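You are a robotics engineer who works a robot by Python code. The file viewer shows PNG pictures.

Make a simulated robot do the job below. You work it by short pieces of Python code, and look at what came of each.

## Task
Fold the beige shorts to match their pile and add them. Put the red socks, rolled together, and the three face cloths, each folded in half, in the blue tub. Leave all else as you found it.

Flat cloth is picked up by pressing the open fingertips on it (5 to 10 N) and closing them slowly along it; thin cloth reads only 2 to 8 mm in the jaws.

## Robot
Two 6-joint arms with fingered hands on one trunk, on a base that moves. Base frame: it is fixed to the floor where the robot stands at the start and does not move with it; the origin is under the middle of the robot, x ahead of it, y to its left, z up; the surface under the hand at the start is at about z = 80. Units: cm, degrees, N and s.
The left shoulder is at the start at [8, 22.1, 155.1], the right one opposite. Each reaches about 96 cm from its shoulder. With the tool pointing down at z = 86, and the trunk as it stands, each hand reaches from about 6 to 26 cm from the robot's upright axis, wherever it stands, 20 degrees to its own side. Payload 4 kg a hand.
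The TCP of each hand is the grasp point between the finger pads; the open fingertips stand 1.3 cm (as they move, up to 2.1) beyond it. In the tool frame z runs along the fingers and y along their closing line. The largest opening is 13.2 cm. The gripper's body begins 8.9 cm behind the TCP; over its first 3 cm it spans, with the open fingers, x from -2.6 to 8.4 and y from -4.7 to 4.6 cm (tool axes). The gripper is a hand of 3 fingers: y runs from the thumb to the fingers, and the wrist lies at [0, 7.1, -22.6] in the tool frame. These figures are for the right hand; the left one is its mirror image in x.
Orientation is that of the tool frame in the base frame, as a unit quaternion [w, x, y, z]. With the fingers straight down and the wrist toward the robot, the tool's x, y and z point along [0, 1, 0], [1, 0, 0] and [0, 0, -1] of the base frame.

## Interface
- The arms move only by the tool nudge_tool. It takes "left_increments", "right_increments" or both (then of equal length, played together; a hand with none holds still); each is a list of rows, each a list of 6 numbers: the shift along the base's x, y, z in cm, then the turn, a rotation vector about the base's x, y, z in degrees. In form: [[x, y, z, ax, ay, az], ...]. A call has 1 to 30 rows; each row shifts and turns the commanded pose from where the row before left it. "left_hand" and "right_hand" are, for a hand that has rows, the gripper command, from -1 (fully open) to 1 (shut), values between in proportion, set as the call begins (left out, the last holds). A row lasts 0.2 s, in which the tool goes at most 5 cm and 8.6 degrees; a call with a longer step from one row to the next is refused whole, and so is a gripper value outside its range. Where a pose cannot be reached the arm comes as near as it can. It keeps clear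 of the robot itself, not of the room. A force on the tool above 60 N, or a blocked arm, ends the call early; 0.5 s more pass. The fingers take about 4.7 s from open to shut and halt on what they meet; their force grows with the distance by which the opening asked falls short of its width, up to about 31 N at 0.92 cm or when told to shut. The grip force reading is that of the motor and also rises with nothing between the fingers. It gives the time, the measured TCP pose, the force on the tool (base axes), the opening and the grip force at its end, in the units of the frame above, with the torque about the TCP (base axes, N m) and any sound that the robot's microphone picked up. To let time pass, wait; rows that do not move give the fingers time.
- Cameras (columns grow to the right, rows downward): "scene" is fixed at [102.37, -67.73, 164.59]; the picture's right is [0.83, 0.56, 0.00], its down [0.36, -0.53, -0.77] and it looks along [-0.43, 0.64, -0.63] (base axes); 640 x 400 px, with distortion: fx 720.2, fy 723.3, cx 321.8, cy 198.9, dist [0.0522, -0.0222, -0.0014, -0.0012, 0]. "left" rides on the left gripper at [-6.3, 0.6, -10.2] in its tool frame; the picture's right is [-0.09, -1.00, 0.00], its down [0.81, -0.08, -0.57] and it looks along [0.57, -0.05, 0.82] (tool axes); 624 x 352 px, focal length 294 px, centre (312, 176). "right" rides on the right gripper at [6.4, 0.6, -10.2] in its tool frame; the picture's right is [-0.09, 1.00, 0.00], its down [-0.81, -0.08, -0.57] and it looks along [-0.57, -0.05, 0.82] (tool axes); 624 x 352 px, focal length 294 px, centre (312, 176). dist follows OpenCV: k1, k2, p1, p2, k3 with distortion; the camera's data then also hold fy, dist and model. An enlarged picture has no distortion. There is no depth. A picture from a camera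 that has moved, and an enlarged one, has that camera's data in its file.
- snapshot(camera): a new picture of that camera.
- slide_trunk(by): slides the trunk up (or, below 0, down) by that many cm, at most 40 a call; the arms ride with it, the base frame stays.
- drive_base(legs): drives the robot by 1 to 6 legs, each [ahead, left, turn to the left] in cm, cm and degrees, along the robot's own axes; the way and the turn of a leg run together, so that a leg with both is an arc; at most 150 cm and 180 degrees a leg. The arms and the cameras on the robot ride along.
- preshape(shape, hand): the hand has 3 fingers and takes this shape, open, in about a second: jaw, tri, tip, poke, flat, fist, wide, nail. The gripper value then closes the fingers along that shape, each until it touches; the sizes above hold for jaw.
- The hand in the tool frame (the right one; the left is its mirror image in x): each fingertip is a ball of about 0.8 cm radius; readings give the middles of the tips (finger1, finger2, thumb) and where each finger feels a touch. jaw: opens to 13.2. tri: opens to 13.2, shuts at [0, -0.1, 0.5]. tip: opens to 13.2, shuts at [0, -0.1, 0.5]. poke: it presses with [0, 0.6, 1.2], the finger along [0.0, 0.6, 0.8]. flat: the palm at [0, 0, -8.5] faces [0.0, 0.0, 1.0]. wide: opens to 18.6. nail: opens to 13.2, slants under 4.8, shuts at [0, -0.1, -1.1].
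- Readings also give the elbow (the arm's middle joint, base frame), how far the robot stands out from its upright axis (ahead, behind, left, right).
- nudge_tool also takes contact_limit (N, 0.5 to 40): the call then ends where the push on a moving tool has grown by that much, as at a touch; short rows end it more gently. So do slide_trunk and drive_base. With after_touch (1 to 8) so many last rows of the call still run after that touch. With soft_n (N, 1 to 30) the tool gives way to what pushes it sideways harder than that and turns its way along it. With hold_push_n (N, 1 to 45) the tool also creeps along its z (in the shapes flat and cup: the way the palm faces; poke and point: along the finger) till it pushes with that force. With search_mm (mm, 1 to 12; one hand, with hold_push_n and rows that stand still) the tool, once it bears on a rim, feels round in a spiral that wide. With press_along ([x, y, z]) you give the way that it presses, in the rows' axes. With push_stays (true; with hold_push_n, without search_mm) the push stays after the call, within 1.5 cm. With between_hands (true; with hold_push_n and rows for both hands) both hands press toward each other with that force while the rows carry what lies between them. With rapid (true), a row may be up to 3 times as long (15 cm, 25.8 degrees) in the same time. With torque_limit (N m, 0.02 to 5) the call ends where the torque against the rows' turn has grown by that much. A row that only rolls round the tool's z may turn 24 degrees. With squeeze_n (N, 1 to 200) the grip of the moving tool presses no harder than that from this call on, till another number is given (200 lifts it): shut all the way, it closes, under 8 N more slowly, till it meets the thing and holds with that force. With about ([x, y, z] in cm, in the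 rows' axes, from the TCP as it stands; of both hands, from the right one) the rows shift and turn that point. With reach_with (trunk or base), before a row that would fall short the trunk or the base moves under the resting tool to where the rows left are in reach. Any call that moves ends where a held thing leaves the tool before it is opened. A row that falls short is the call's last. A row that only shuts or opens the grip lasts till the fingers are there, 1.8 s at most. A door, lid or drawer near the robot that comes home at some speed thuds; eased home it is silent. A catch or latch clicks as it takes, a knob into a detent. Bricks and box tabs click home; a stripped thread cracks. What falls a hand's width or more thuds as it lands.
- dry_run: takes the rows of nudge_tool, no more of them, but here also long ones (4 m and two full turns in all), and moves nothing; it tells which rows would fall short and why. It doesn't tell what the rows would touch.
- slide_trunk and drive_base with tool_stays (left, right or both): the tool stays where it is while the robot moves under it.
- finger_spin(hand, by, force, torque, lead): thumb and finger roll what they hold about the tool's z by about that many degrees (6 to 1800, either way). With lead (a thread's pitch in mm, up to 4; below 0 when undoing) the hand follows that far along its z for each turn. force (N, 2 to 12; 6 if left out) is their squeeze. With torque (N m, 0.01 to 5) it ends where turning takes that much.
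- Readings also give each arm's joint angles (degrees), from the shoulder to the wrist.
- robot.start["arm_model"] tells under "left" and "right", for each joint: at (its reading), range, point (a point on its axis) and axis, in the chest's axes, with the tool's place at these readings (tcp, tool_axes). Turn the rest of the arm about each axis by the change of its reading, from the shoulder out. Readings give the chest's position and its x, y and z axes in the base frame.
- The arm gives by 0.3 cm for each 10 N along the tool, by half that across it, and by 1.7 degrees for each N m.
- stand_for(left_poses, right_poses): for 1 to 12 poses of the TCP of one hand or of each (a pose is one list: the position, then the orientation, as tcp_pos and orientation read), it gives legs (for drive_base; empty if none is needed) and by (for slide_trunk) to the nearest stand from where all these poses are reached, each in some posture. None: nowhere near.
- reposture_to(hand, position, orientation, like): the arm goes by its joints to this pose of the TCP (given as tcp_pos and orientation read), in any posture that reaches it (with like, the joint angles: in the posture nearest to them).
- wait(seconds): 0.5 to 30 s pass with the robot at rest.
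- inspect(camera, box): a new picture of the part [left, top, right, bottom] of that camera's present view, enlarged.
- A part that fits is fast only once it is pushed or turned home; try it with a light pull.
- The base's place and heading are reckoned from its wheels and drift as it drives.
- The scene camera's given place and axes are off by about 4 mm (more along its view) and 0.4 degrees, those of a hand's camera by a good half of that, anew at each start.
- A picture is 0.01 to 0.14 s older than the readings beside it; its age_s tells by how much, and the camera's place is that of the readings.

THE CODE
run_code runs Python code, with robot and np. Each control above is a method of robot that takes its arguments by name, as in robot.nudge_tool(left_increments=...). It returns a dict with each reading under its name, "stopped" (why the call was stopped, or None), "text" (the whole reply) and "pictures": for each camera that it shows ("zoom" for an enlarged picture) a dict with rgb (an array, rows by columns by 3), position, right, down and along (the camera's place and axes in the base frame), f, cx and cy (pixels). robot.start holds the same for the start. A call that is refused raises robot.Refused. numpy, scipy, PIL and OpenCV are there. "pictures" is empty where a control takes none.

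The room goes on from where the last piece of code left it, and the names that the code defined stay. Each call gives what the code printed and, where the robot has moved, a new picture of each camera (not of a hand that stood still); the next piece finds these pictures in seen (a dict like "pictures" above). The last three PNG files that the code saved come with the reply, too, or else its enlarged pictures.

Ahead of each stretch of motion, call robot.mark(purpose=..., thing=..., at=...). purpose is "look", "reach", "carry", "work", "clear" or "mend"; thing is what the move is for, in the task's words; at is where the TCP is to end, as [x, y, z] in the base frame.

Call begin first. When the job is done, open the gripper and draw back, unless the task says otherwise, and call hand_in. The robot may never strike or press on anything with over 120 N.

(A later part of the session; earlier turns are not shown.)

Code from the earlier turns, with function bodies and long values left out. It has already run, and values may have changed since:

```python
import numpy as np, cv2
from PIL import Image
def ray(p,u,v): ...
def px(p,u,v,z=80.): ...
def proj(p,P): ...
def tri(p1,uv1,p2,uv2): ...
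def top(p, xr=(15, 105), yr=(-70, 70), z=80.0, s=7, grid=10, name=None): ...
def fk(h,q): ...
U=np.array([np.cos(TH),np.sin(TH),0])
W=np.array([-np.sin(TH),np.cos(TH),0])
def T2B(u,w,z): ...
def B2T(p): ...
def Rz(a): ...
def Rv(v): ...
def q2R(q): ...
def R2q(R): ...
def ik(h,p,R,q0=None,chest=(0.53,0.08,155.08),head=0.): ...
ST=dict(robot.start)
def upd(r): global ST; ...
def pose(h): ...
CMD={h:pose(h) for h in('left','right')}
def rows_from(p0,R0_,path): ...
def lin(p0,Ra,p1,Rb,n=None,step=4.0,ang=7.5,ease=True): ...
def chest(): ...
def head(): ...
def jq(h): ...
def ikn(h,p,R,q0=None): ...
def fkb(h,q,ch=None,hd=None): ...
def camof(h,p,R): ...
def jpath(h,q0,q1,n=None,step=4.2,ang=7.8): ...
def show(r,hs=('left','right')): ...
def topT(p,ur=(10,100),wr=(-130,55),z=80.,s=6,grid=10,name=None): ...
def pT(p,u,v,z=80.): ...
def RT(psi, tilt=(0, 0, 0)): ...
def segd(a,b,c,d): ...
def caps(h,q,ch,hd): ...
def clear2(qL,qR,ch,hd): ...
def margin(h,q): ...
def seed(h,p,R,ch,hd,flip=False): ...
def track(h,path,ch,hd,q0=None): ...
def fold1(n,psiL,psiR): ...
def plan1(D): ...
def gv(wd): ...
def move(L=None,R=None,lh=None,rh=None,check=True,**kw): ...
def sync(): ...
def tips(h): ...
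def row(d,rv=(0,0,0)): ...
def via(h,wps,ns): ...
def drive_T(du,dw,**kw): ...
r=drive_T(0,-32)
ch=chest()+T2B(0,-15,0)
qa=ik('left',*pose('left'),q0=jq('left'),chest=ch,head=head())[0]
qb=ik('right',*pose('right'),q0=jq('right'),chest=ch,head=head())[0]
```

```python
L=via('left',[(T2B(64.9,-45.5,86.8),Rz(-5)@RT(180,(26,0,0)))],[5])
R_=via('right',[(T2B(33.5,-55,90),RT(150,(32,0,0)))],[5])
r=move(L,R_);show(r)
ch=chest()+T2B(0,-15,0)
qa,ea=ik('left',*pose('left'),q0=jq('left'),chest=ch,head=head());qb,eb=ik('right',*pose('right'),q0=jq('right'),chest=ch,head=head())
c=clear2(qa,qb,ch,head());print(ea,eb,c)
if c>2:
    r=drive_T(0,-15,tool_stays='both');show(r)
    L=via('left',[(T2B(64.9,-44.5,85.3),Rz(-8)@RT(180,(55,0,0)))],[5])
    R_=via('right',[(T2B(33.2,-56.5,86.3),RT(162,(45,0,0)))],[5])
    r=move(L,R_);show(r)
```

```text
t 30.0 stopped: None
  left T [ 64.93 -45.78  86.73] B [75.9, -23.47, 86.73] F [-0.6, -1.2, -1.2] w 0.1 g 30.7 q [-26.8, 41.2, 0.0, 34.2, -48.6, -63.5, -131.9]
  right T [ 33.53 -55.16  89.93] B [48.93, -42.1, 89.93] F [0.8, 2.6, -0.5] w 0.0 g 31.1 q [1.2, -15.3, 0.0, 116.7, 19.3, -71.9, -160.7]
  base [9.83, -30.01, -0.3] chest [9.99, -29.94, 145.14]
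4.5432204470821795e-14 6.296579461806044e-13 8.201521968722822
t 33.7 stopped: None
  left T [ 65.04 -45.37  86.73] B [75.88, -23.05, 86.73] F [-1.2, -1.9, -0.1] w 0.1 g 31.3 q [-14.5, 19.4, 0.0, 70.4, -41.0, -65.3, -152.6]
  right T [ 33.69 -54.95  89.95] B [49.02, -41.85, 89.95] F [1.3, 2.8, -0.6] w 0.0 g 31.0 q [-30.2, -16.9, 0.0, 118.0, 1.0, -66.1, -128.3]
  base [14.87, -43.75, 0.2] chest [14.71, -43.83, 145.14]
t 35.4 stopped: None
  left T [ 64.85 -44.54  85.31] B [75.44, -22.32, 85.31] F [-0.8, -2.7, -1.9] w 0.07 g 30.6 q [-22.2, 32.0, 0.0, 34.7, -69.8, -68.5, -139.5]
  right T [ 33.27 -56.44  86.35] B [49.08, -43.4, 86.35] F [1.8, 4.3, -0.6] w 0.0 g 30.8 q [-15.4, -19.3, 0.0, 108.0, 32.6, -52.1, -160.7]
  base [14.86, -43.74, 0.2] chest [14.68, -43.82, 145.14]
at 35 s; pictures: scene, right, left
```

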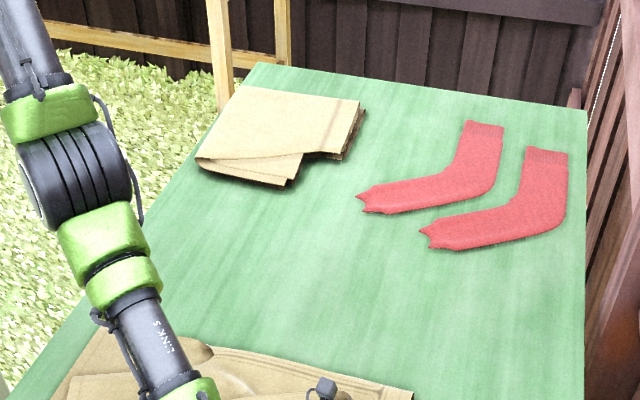

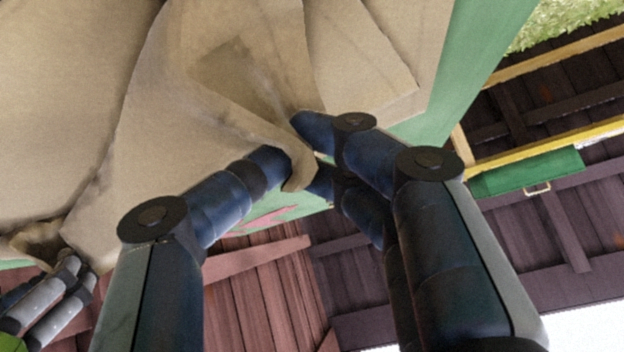

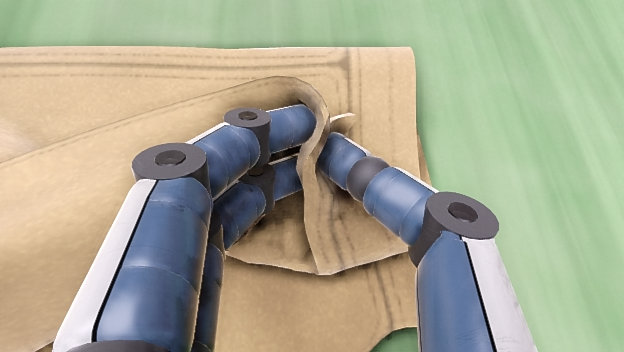

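```python
a=topT(seen['left'],ur=(35,80),wr=(-70,-25),s=16,grid=5,z=81,name='a.png')
a=topT(seen['scene'],ur=(15,80),wr=(-60,-15),s=12,grid=5,z=81,name='b.png')
r=robot.inspect(camera='scene',box=[30,300,250,400])
Image.fromarray(r['pictures']['zoom']['rgb']).save('c.png')
```

```text
at 38 s; pictures: a.png, b.png, c.png
```

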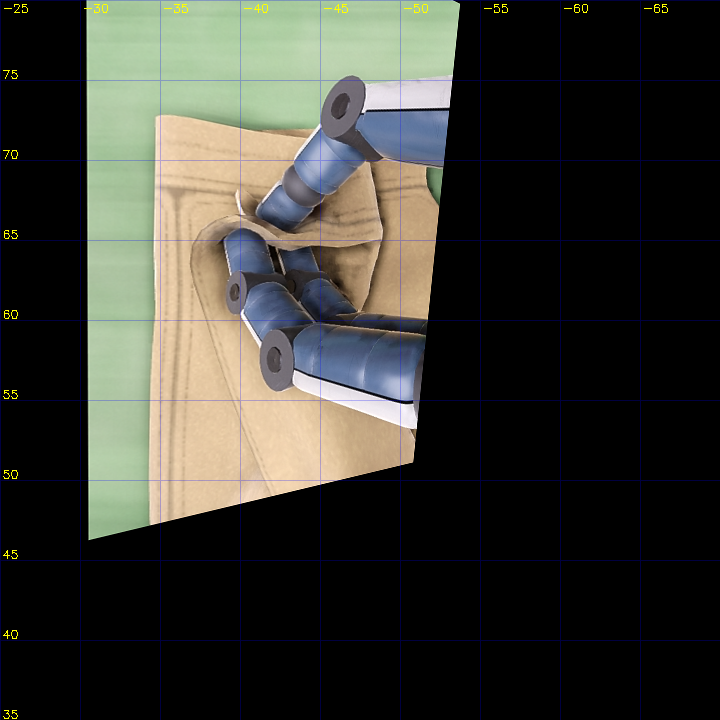

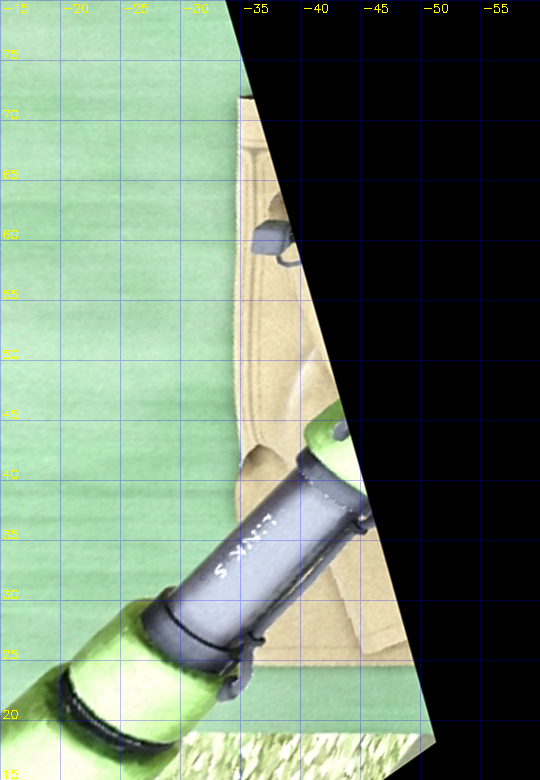

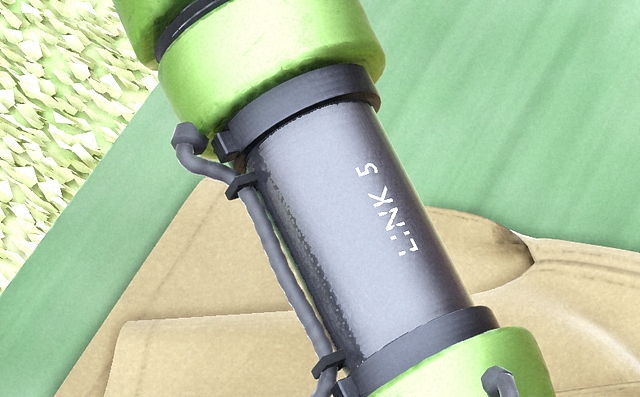

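```python
def simul(L,R_):
    qL,eL=track('left',L,chest(),head(),jq('left'));qR,eR=track('right',R_,chest(),head(),jq('right'))
    print('err',eL.max().round(2),eR.max().round(2),'margin',round(min(margin('left',q) for q in qL)),round(min(margin('right',q) for q in qR)),'clr',[round(clear2(a,b,chest(),head())) for a,b in zip(qL,qR)])
    return qL,qR
RLt=Rz(-8)@RT(180,(55,0,0))
L=via('left',[(T2B(64.9,-40.5,91.5),RLt),(T2B(64.9,-33.5,95),RLt),(T2B(64.9,-36.5,89.5),RLt),(T2B(64.9,-41,86),RLt)],[3,3,3,3])
R_=via('right',[(T2B(33.3,-51,96),RT(162,(45,0,0))),(T2B(33.8,-43,102),RT(165,(45,0,0))),(T2B(33.5,-47,95),RT(165,(45,0,0))),(T2B(33.2,-53.5,88),RT(162,(45,0,0)))],[3,3,3,3])
simul(L,R_)
print(robot.dry_run(left_increments=rows_from(*CMD['left'],L),right_increments=rows_from(*CMD['right'],R_))['text'])
```

```text
err 0.0 0.0 margin 2 19 clr [6, 4, 3, 1, 0, -1, -1, 0, 1, 3, 5, 6]
right hand would fall short: row 6 (row 6: the arm would meet the other arm; short by 0.7 cm and 0.0 degrees; another posture of the arm reaches the last pose; with reach_with the robot looks for a place from which the rows are in reach)
left fingertips at the last pose, as now bent (base frame): [[73.4, -18.0, 86.7], [73.9, -19.3, 84.7], [75.2, -18.5, 85.8]]
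right fingertips at the last pose, as now bent (base frame): [[47.7, -41.3, 86.9], [48.0, -39.4, 88.5], [49.1, -40.4, 87.5]]
at 41 s; pictures: scene
```

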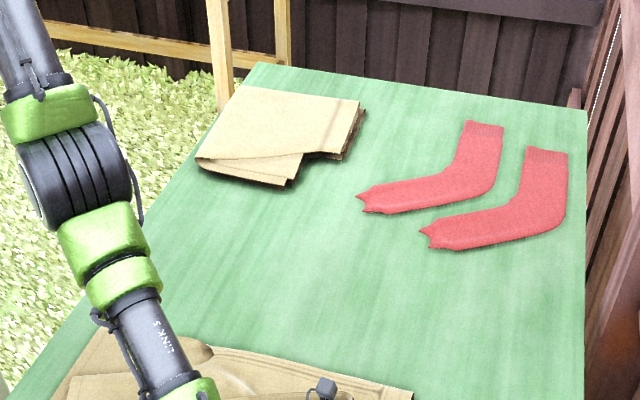

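```python
R_=via('right',[(T2B(33.3,-52,96),RT(162,(45,0,0))),(T2B(33.8,-45.7,101),RT(165,(45,0,0))),(T2B(33.5,-48,95),RT(165,(45,0,0))),(T2B(33.2,-53.5,88),RT(162,(45,0,0)))],[3,3,3,3])
simul(L,R_)
robot.mark(purpose='mend',thing='beige shorts: set the fold on the seam',at=T2B(33.2,-53.5,88).tolist())
r=move(L,R_);show(r)
a=topT(r['pictures']['left'],ur=(35,80),wr=(-70,-25),s=16,grid=5,z=81,name='a.png')
a=topT(r['pictures']['scene'],ur=(15,80),wr=(-60,-15),s=12,grid=5,z=81,name='b.png')
```

```text
err 0.0 0.0 margin 2 18 clr [6, 5, 3, 2, 2, 1, 1, 2, 2, 3, 5, 6]
t 44.6 stopped: None
  left T [ 64.85 -40.95  86.07] B [74.33, -18.91, 86.07] F [-0.7, -2.3, -2.0] w 0.07 g 30.8 q [-19.1, 24.9, 0.0, 48.2, -68.2, -68.2, -146.9]
  right T [ 33.22 -53.41  88.04] B [48.1, -40.53, 88.04] F [3.2, 5.3, -0.7] w 0.0 g 31.0 q [-21.9, -19.2, 0.0, 110.7, 27.4, -52.0, -152.1]
  base [14.86, -43.74, 0.2] chest [14.69, -43.8, 145.14]
Traceback (most recent call last):
  File "code28", line 6, in <module>
    a=topT(r['pictures']['left'],ur=(35,80),wr=(-70,-25),s=16,grid=5,z=81,name='a.png')
           ~~~~~~~~~~~~~^^^^^^^^
KeyError: 'left'
at 45 s; pictures: scene, right, left
```

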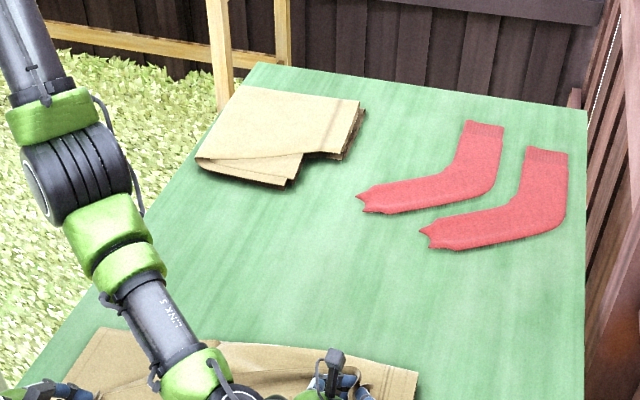

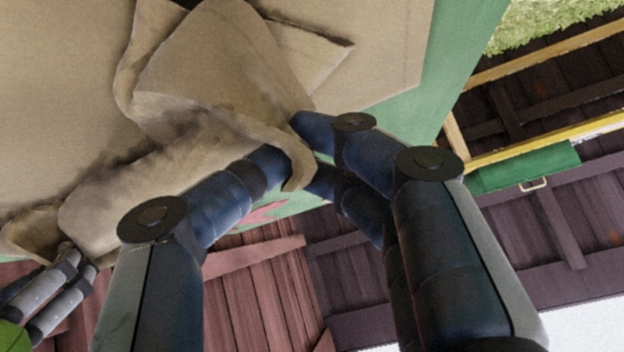

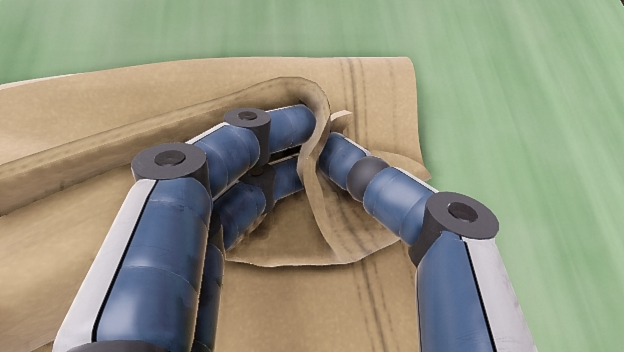

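```python
a=topT(seen['left'],ur=(35,80),wr=(-60,-20),s=16,grid=5,z=81,name='a.png')
a=topT(seen['scene'],ur=(15,80),wr=(-60,-15),s=12,grid=5,z=81,name='b.png')
a=topT(seen['right'],ur=(15,70),wr=(-70,-25),s=16,grid=5,z=80.6,name='c.png')
print(pT(seen['right'],352,45,80.8),pT(seen['right'],420,85,80.3))
```

```text
[ 30.  -48.3  80.8] [ 24.9 -36.7  80.3]
at 45 s; pictures: a.png, b.png, c.png
```

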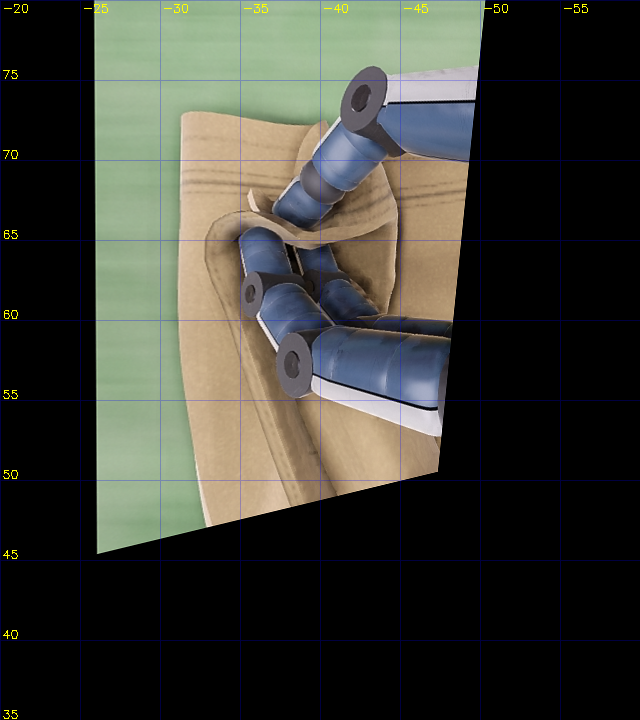

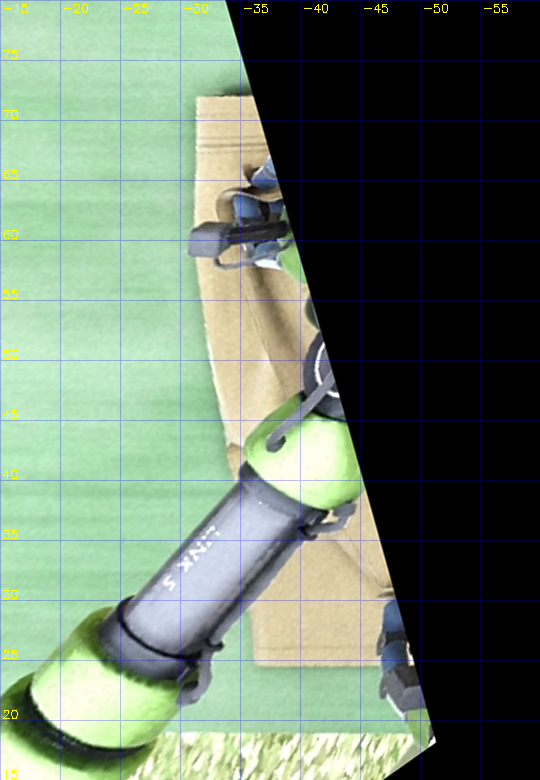

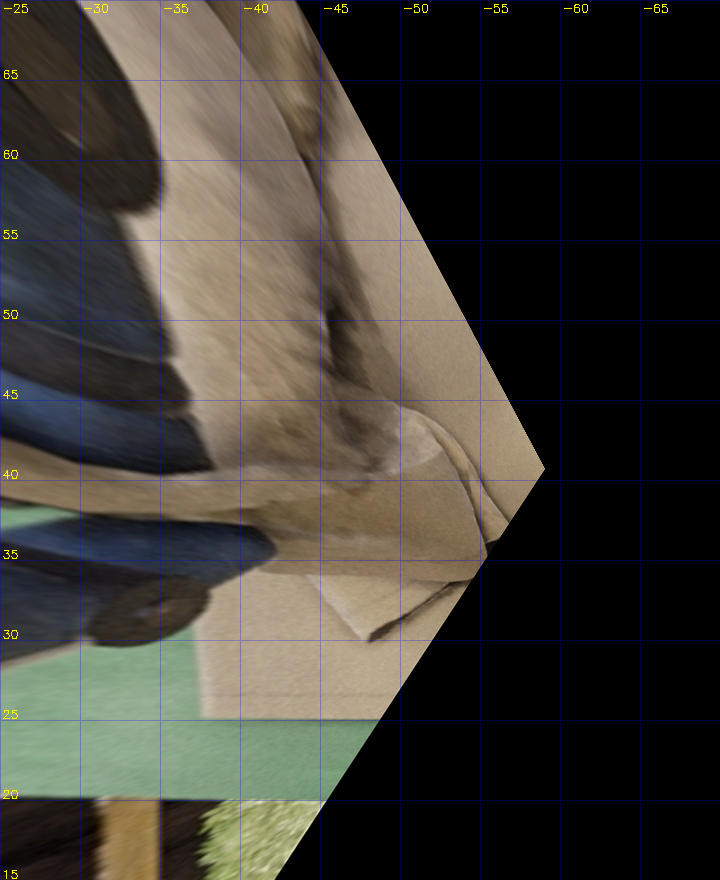

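```python
robot.mark(purpose='work',thing='beige shorts: fold in half lengthwise',at=T2B(32.5,-57.5,86.3).tolist())
L=via('left',[(T2B(65.2,-44.0,85.0),RLt)],[3])
R_=via('right',[(T2B(32.5,-57.5,86.5),RT(162,(45,0,0)))],[3])
simul(L,R_)
r=move(L,R_);show(r)
robot.mark(purpose='clear',thing='beige shorts: waist corner',at=T2B(62,-48,94).tolist())
p,R=CMD['left']
L=[(p,R)]*7+via('left',[(T2B(64,-48,89),Rz(-10)@RT(180,(42,0,0))),(T2B(58,-46,97),Rz(-5)@RT(180,(20,0,0)))],[3,4])
r=move(L,None,lh=gv(5.5));show(r)
```

```text
err 0.0 0.0 margin 28 9 clr [7, 8, 9]
t 46.1 stopped: None
  left T [ 65.15 -44.1   84.93] B [75.59, -21.81, 84.93] F [-3.5, -5.1, -1.8] w 0.1 g 31.6 q [-21.6, 32.8, 0.0, 32.6, -70.4, -67.7, -138.3]
  right T [ 32.65 -57.5   86.59] B [48.82, -44.6, 86.59] F [5.6, 8.2, -1.4] w 0.0 g 31.4 q [-12.7, -20.1, 0.0, 108.9, 34.5, -53.7, -163.5]
  base [14.86, -43.74, 0.2] chest [14.7, -43.82, 145.14]
t 51.3 stopped: None
  left T [ 58.14 -45.82  97.01] B [69.45, -25.61, 97.01] F [1.2, 0.1, -0.5] w 5.55 g 0.1 q [-17.4, 10.3, 0.0, 101.8, -33.7, -82.6, -161.7]
  right T [ 32.32 -57.55  86.45] B [48.52, -44.75, 86.45] F [-0.3, 2.1, -0.9] w 0.0 g 31.4 q [-12.5, -20.3, 0.0, 108.9, 34.2, -54.0, -163.6]
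  base [14.86, -43.74, 0.2] chest [14.6, -43.76, 145.14]
at 51 s; pictures: scene, right, left
```

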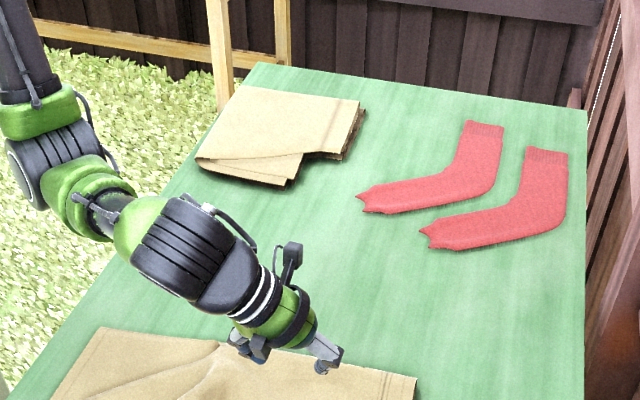

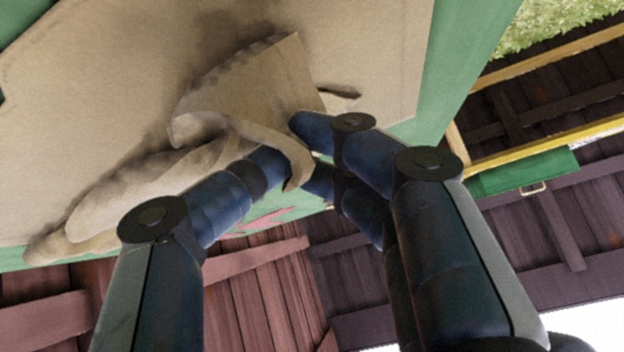

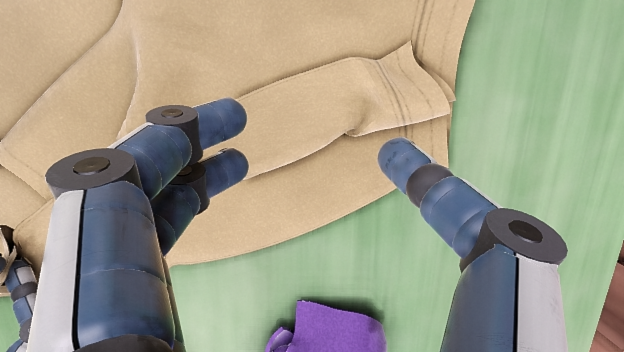

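```python
a=topT(seen['left'],ur=(15,80),wr=(-75,-25),s=14,grid=5,z=81,name='a.png')
a=topT(seen['scene'],ur=(15,80),wr=(-60,-15),s=12,grid=5,z=81,name='b.png')
r=robot.inspect(camera='left',box=[240,0,520,200])
Image.fromarray(r['pictures']['zoom']['rgb']).save('c.png')
```

```text
at 54 s; pictures: a.png, b.png, c.png
```

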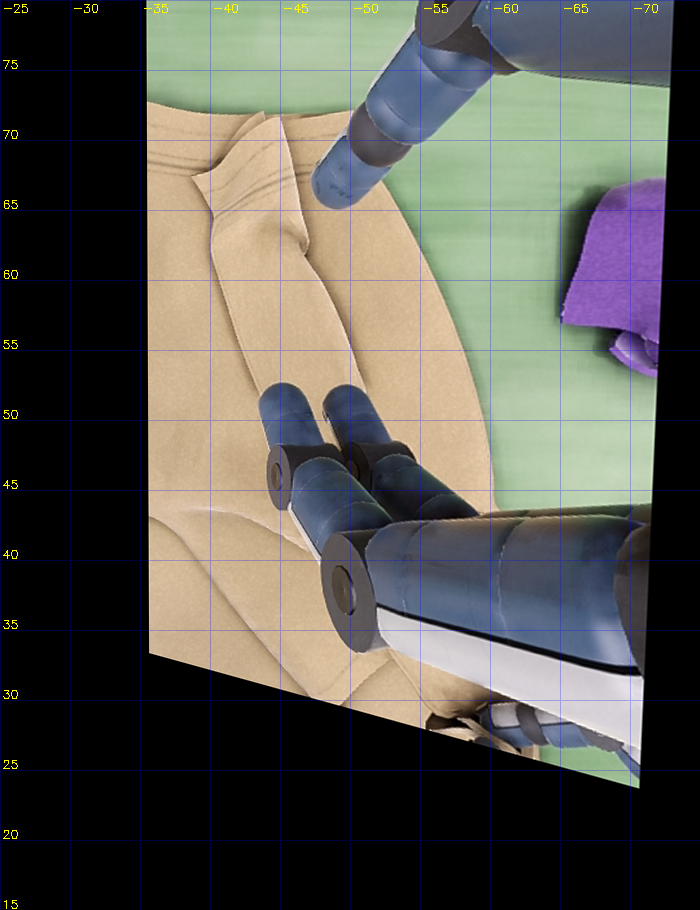

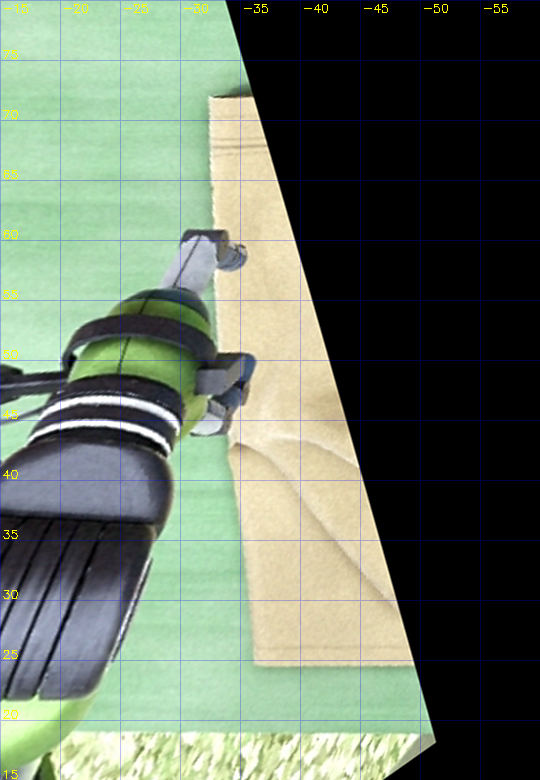

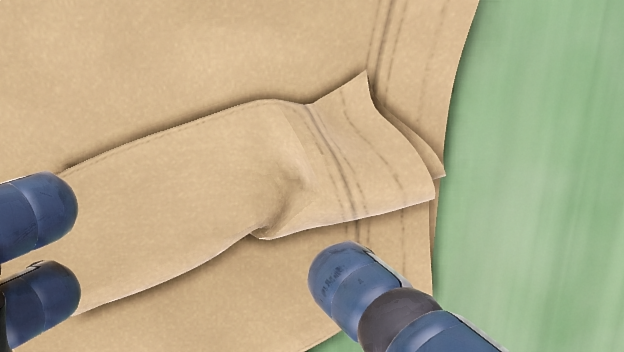

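```python
PA=seen['left']
RS=RT(195)
robot.mark(purpose='mend',thing='beige shorts: smooth out the folded-back side edge',at=T2B(64.9,-55.5,82.1).tolist())
L=via('left',[(T2B(58.8,-40,90),RT(190,(6,0,0))),(T2B(59,-38.3,84.0),RS)],[4,3])
r=move(L,None,lh=gv(11));show(r,['left']);print(r['left_fingertips'])
```

```text
t 56.5 stopped: None
  left T [ 59.04 -38.42  83.97] B [68.02, -18.3, 83.97] F [0.0, -0.5, 0.2] w 11.12 g 0.0 q [-0.6, 2.2, 0.0, 92.2, -23.7, -61.8, -141.1]
  base [14.86, -43.74, 0.2] chest [14.61, -43.73, 145.14]
[[-1.17, 6.33, 0.56], [1.19, 6.32, 0.67], [-0.02, -6.34, 0.42]]
at 57 s; pictures: scene, left
```

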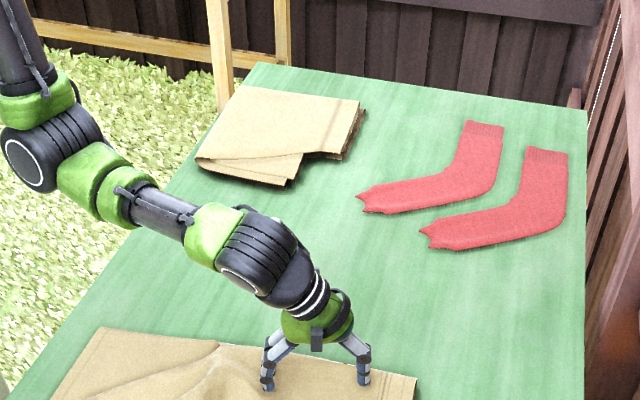

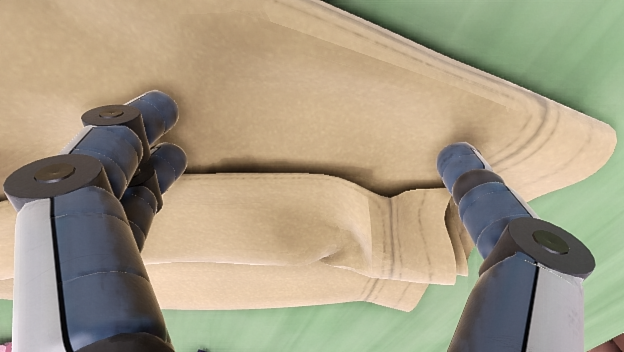

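```python
PB=seen['left']
for n,a,b in [('corner',(411,41),(447,188)),('notch',(378,60),(390,197)),('foldcorner',(451,113),(455,285)),('wrinkle',(348,134),(322,262)),('top waist',(456,100),(468,276))]:
    P_,e=tri(PA,a,PB,b);print(n,B2T(P_).round(2),round(e,2))
for z in (81,81.5,82): print(z,pT(PB,250,173,z),pT(PB,150,176,z))
print([B2T(t).round(1) for t in tips('left')])
r=robot.inspect(camera='left',box=[300,130,520,320])
```

```text
corner [ 67.18 -38.9   81.5 ] 0.33
notch [ 64.38 -40.41  81.75] 0.2
foldcorner [ 71.07 -44.81  82.69] 0.2
wrinkle [ 62.35 -46.6   81.96] 0.74
top waist [ 71.33 -43.73  82.7 ] 0.09
81 [ 56.8 -42.1  81. ] [ 51.7 -44.2  81. ]
81.5 [ 56.8 -41.7  81.5] [ 51.9 -43.8  81.5]
82 [ 56.8 -41.4  82. ] [ 52.1 -43.3  82. ]
[array([ 52.6, -38.9,  83.4]), array([ 53.2, -41.2,  83.3]), array([ 65.1, -36.8,  83.5])]
at 60 s; pictures: 057_zoom.png
```

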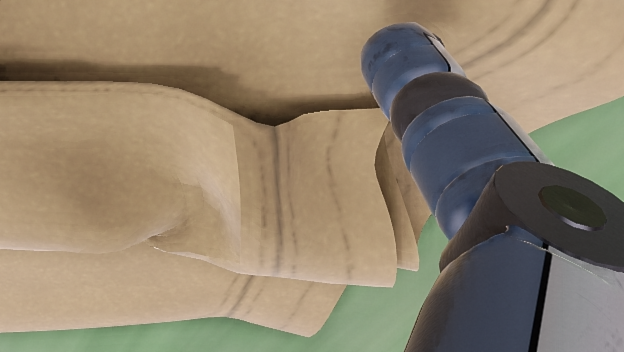

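```python
sd=np.array([0.33,-0.944])
def sp(d,z): return T2B(58.9+sd[0]*d,-38.3+sd[1]*d,z)
L=via('left',[(sp(0,82.25),RS),(sp(10,82.25),RS)],[2,7])
r=move(L,None);show(r,['left'])
```

```text
t 64.8 stopped: None
  left T [ 62.17 -47.76  82.31] B [73.89, -26.21, 82.31] F [0.3, 0.9, 0.4] w 11.12 g 0.0 q [-10.5, 12.8, 0.0, 76.1, -30.7, -61.1, -127.9]
  base [14.86, -43.74, 0.2] chest [14.65, -43.77, 145.14]
at 65 s; pictures: scene, left
```

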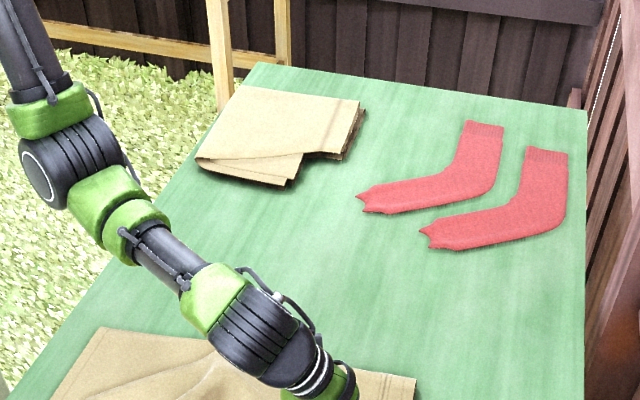

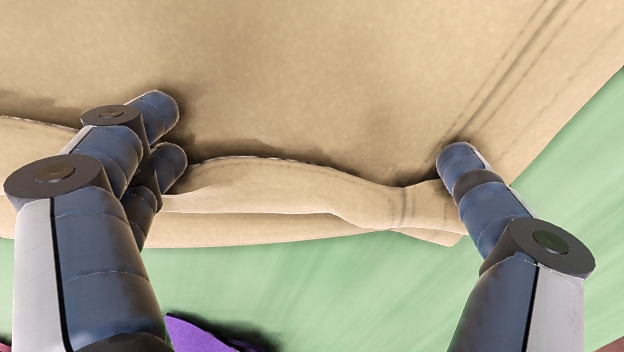

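```python
L=via('left',[(sp(18.5,82.2),RS),(sp(19,86),RS),(T2B(56,-50,94),RT(190))],[6,2,4])
r=move(L,None);show(r,['left'])
```

```text
t 71.0 stopped: None
  left T [ 56.03 -49.98  93.94] B [68.73, -30.22, 93.94] F [-0.1, 0.7, -0.1] w 11.03 g 0.1 q [-16.5, 6.9, 0.0, 103.3, -27.3, -80.4, -138.1]
  base [14.86, -43.74, 0.2] chest [14.62, -43.77, 145.14]
at 71 s; pictures: scene, left
```

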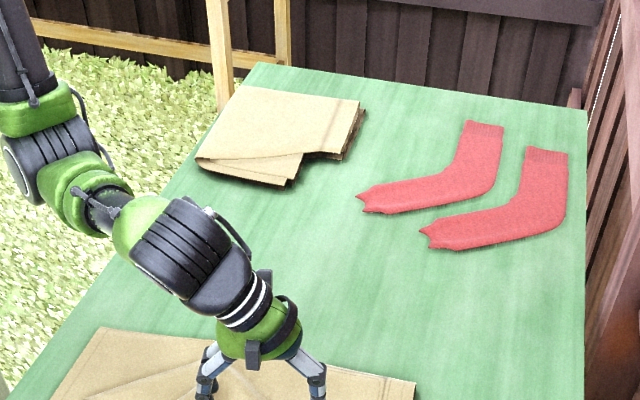

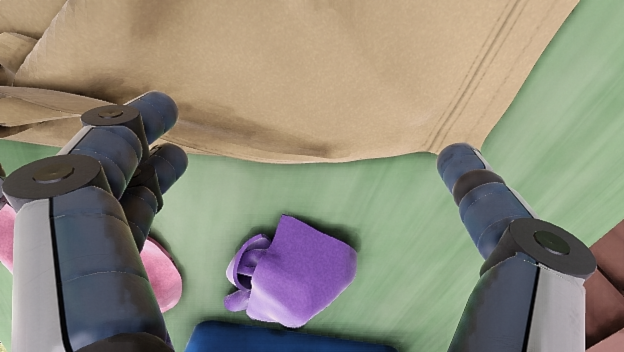

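```python
a=topT(seen['left'],ur=(20,80),wr=(-75,-35),s=14,grid=5,z=81,name='a.png')
r=robot.snapshot(camera='right');Image.fromarray(r['pictures']['right']['rgb']).resize((1248,704),Image.BICUBIC).save('b.png')
a=topT(seen['scene'],ur=(15,80),wr=(-60,-15),s=12,grid=5,z=81,name='c.png')
```

```text
at 74 s; pictures: a.png, b.png, c.png
```

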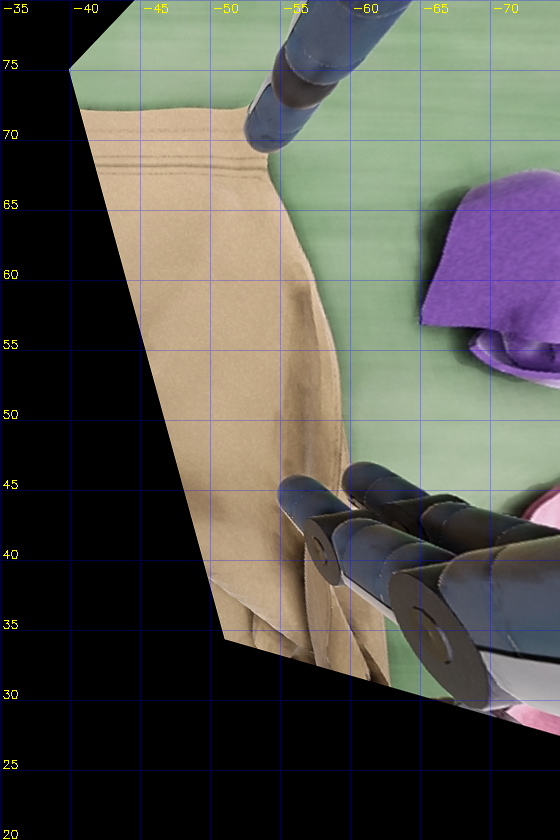

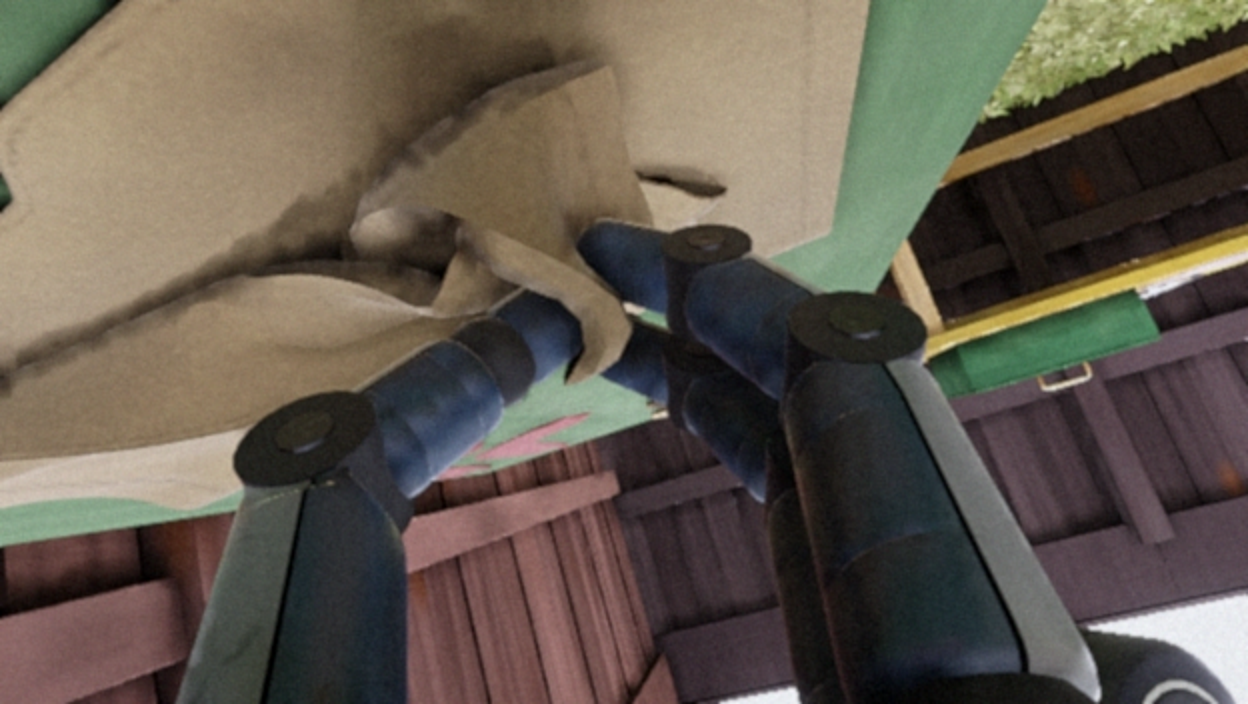

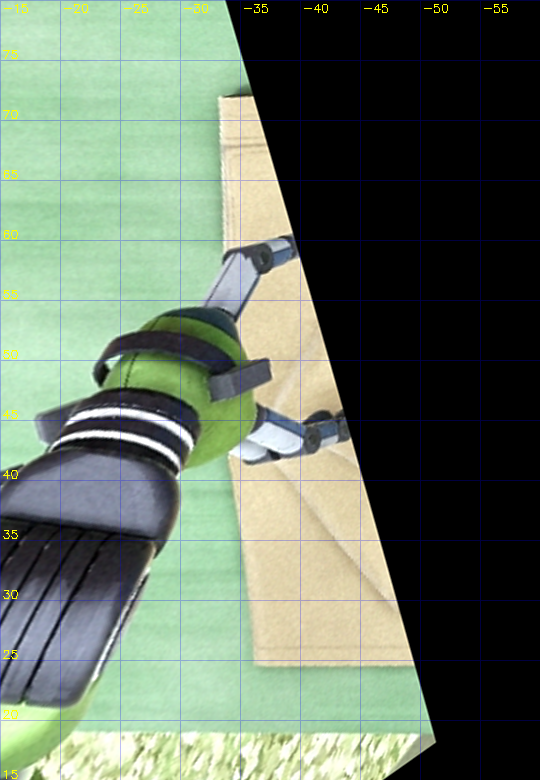

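```python
robot.mark(purpose='work',thing='beige shorts: lay the hem corner down',at=T2B(32.5,-62.5,85.5).tolist())
Rq=RT(157,(42,0,0))
R_=via('right',[(T2B(32.6,-62.3,86.0),Rq)],[3])
r=move(None,R_);show(r,['right'])
robot.mark(purpose='clear',thing='beige shorts: hem corner',at=T2B(34,-68,98).tolist())
p,R=CMD['right']
R_=[(p,R)]*7+via('right',[(T2B(31.5,-66.5,87.5),RT(150,(35,0,0))),(T2B(33,-69,98),RT(130,(10,0,0)))],[3,5])
r=move(None,R_,rh=gv(6.5));show(r,['right'])
r=robot.snapshot(camera='left');PL=r['pictures']['left']
a=topT(PL,ur=(20,80),wr=(-75,-35),s=14,grid=5,z=81,name='a.png')
```

```text
t 75.2 stopped: None
  right T [ 32.64 -62.26  86.02] B [50.28, -49.13, 86.02] F [-0.1, 3.0, -1.2] w 0.0 g 31.0 q [-5.2, -18.9, 0.0, 109.0, 31.4, -59.6, -164.8]
  base [14.86, -43.74, 0.2] chest [14.63, -43.76, 145.14]
t 79.6 stopped: None
  right T [ 33.   -69.06  98.03] B [52.73, -55.48, 98.03] F [-0.1, 0.5, -0.2] w 6.58 g 0.0 q [-22.0, -12.1, 0.0, 131.7, -22.3, -94.5, -130.5]
  base [14.86, -43.74, 0.2] chest [14.64, -43.76, 145.14]
at 80 s; pictures: scene, right, a.png
```

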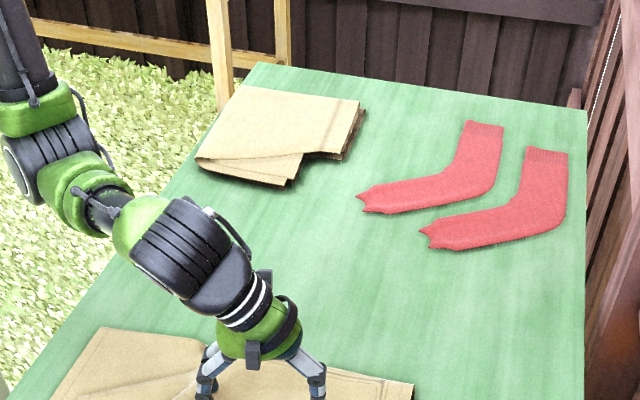

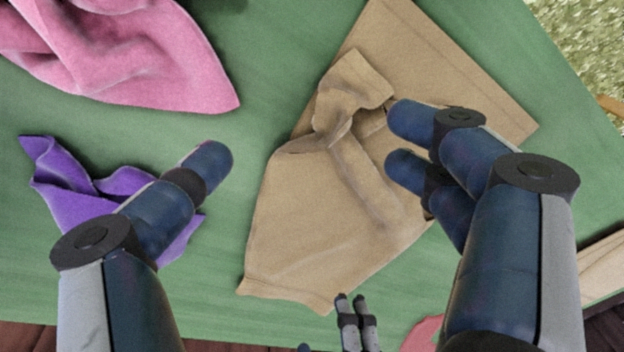

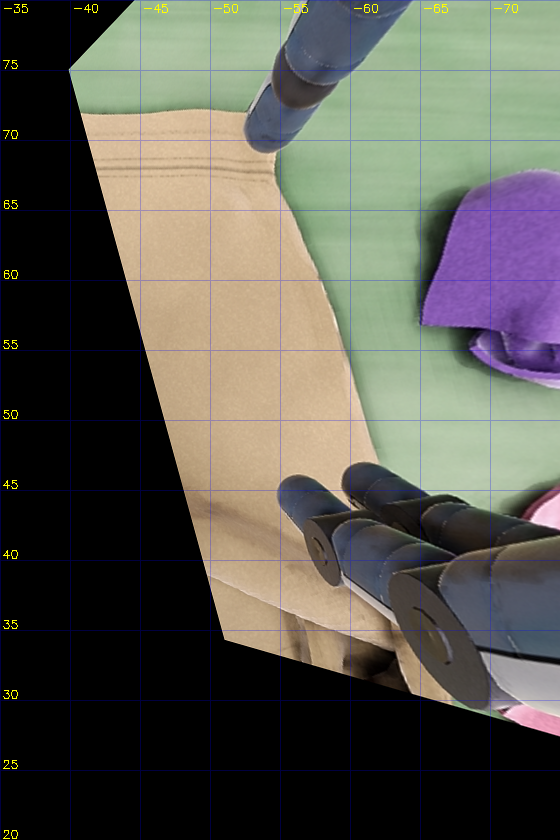

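```python
a=topT(seen['right'],ur=(15,80),wr=(-85,-25),s=14,grid=5,z=81,name='a.png')
r=robot.inspect(camera='right',box=[230,0,550,200]);Image.fromarray(r['pictures']['zoom']['rgb']).resize((1248,704),Image.BICUBIC).save('b.png')
PRa=seen['right']
```

```text
at 80 s; pictures: a.png, b.png
```

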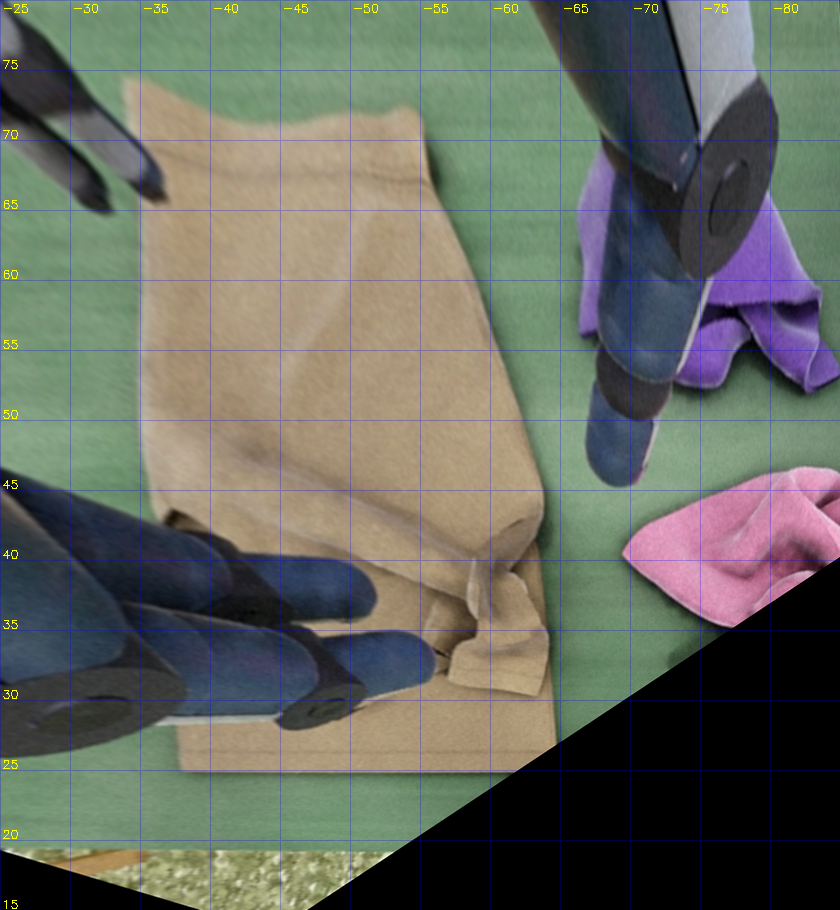

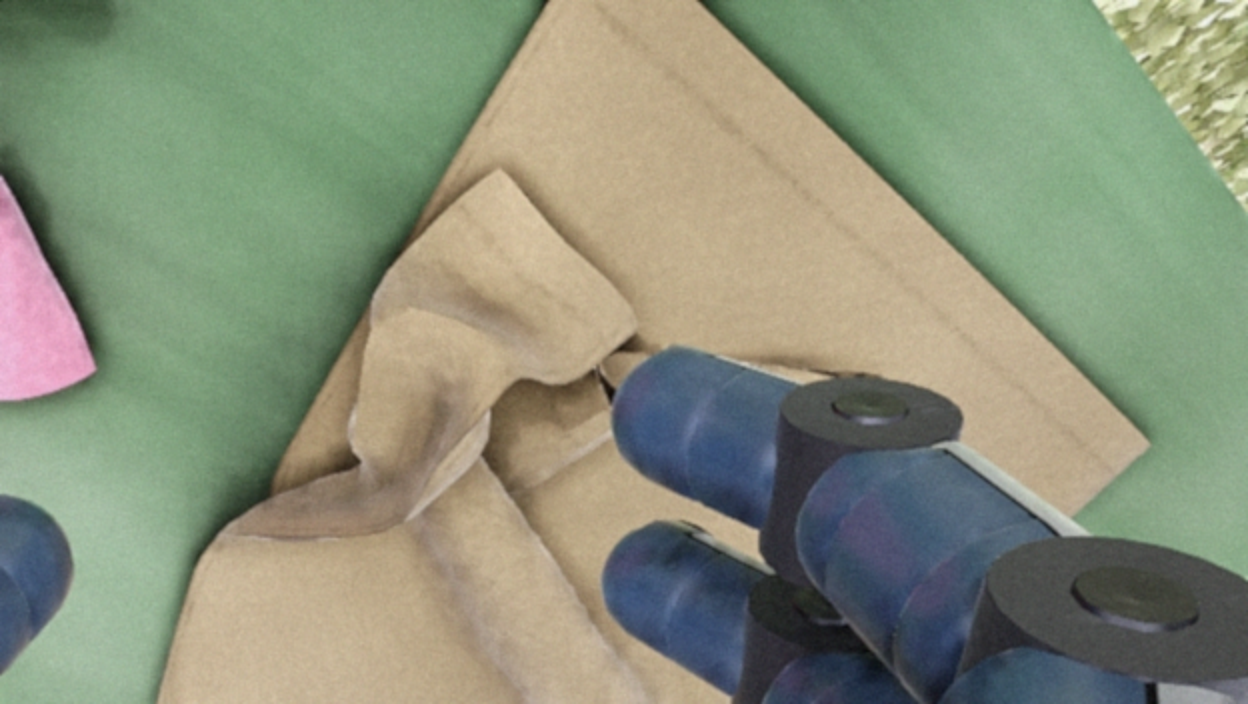

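```python
RD=RT(-135)
L=via('left',[(T2B(42,-47,92),RT(-150)),(T2B(32.3,-48.8,85.5),RD)],[5,4])
R_=via('right',[(T2B(35,-73,98),RT(130,(5,0,0)))],[9])
simul(L,R_)
robot.mark(purpose='mend',thing='beige shorts: straighten the top leg',at=T2B(26.3,-38.6,82).tolist())
r=move(L,R_,lh=gv(1.0));show(r)
```

```text
err 0.0 0.0 margin 8 16 clr [12, 11, 9, 9, 8, 7, 7, 7, 7]
t 82.0 stopped: None
  left T [ 32.31 -48.83  85.55] B [45.82, -36.45, 85.55] F [-0.1, 0.8, -0.8] w 0.9 g 0.0 q [-46.6, -14.1, 0.0, 110.9, -39.8, -107.2, -79.3]
  right T [ 35.01 -73.04  98.04] B [55.87, -58.65, 98.04] F [-0.3, 0.0, -0.3] w 6.58 g 0.1 q [-17.9, -9.4, 0.0, 128.8, -24.9, -91.6, -135.8]
  base [14.86, -43.74, 0.2] chest [14.55, -43.77, 145.14]
at 82 s; pictures: scene, right, left
```

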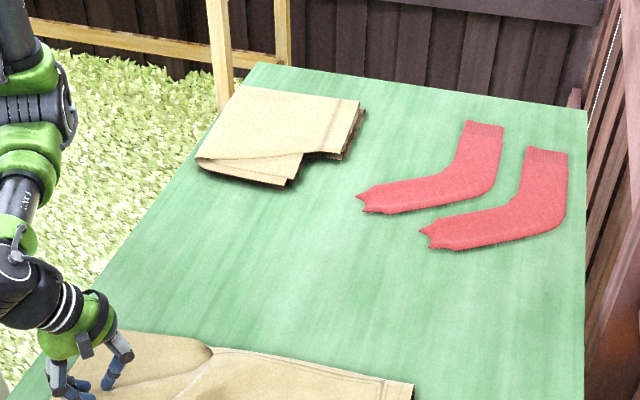

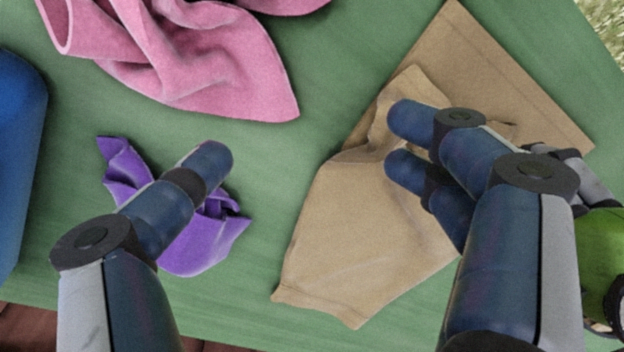

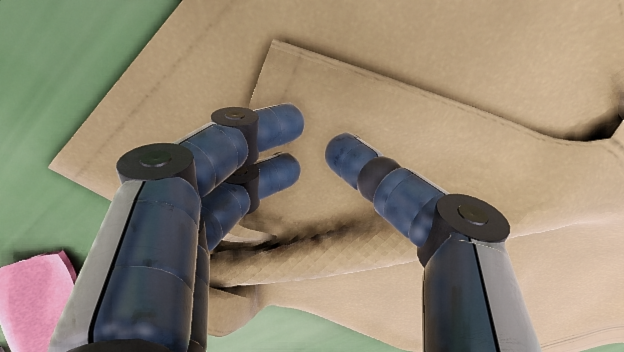

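```python
PL=seen['left']
I=pT(PL,273,40,80.9);C=pT(PL,615,138,81);print(I,C,pT(PL,250,98,80.9),pT(PL,49,167,80.4))
a=topT(PL,ur=(20,50),wr=(-70,-30),s=20,grid=5,z=80.9,name='a.png')
```

```text
[ 28.4 -47.8  80.9] [ 44.4 -36.7  81. ] [ 29.6 -50.7  80.9] [ 24.6 -63.7  80.4]
at 82 s; pictures: a.png
```

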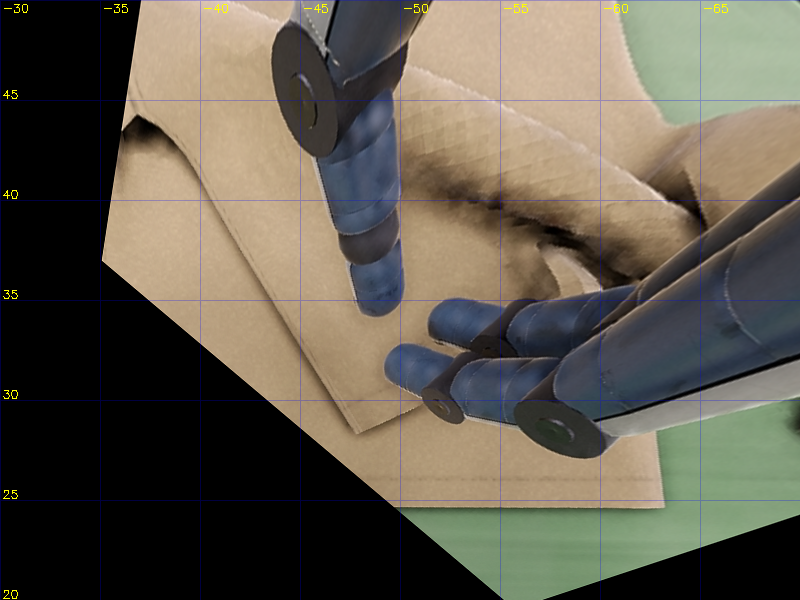

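```python
Cc=np.array([43.8,-36.0]);p0=np.array([31.8,-48.6])
def arc(a,z):
    c,s=np.cos(np.radians(a)),np.sin(np.radians(a));d=p0-Cc
    return (T2B(Cc[0]+c*d[0]-s*d[1],Cc[1]+s*d[0]+c*d[1],z),RT(-135+a*0.7))
L=via('left',[arc(0,82.8),arc(0,81.9)],[2,2])+[arc(0,81.9)]*2
r=move(L,None);show(r,['left']);print(r.get('left_mean force'))
L=[arc(a,81.9) for a in (-3,-7,-11,-14)]
r=move(L,None);show(r,['left'])
```

```text
t 83.2 stopped: None
  left T [ 31.79 -48.6   81.92] B [45.25, -36.4, 81.92] F [1.3, 0.4, 1.3] w 0.93 g 0.1 q [-47.2, -14.3, 0.0, 105.0, -38.4, -103.3, -74.5]
  base [14.86, -43.74, 0.2] chest [14.55, -43.77, 145.15]
[0.77, 0.29, 0.96]
t 85.5 stopped: None
  left T [ 29.12 -45.34  81.85] B [41.71, -34.12, 81.85] F [0.7, -0.2, 0.9] w 1.0 g 0.1 q [-50.0, -21.7, 0.0, 110.6, -38.8, -98.2, -79.3]
  base [14.86, -43.74, 0.2] chest [14.52, -43.75, 145.15]
at 86 s; pictures: scene, left
```

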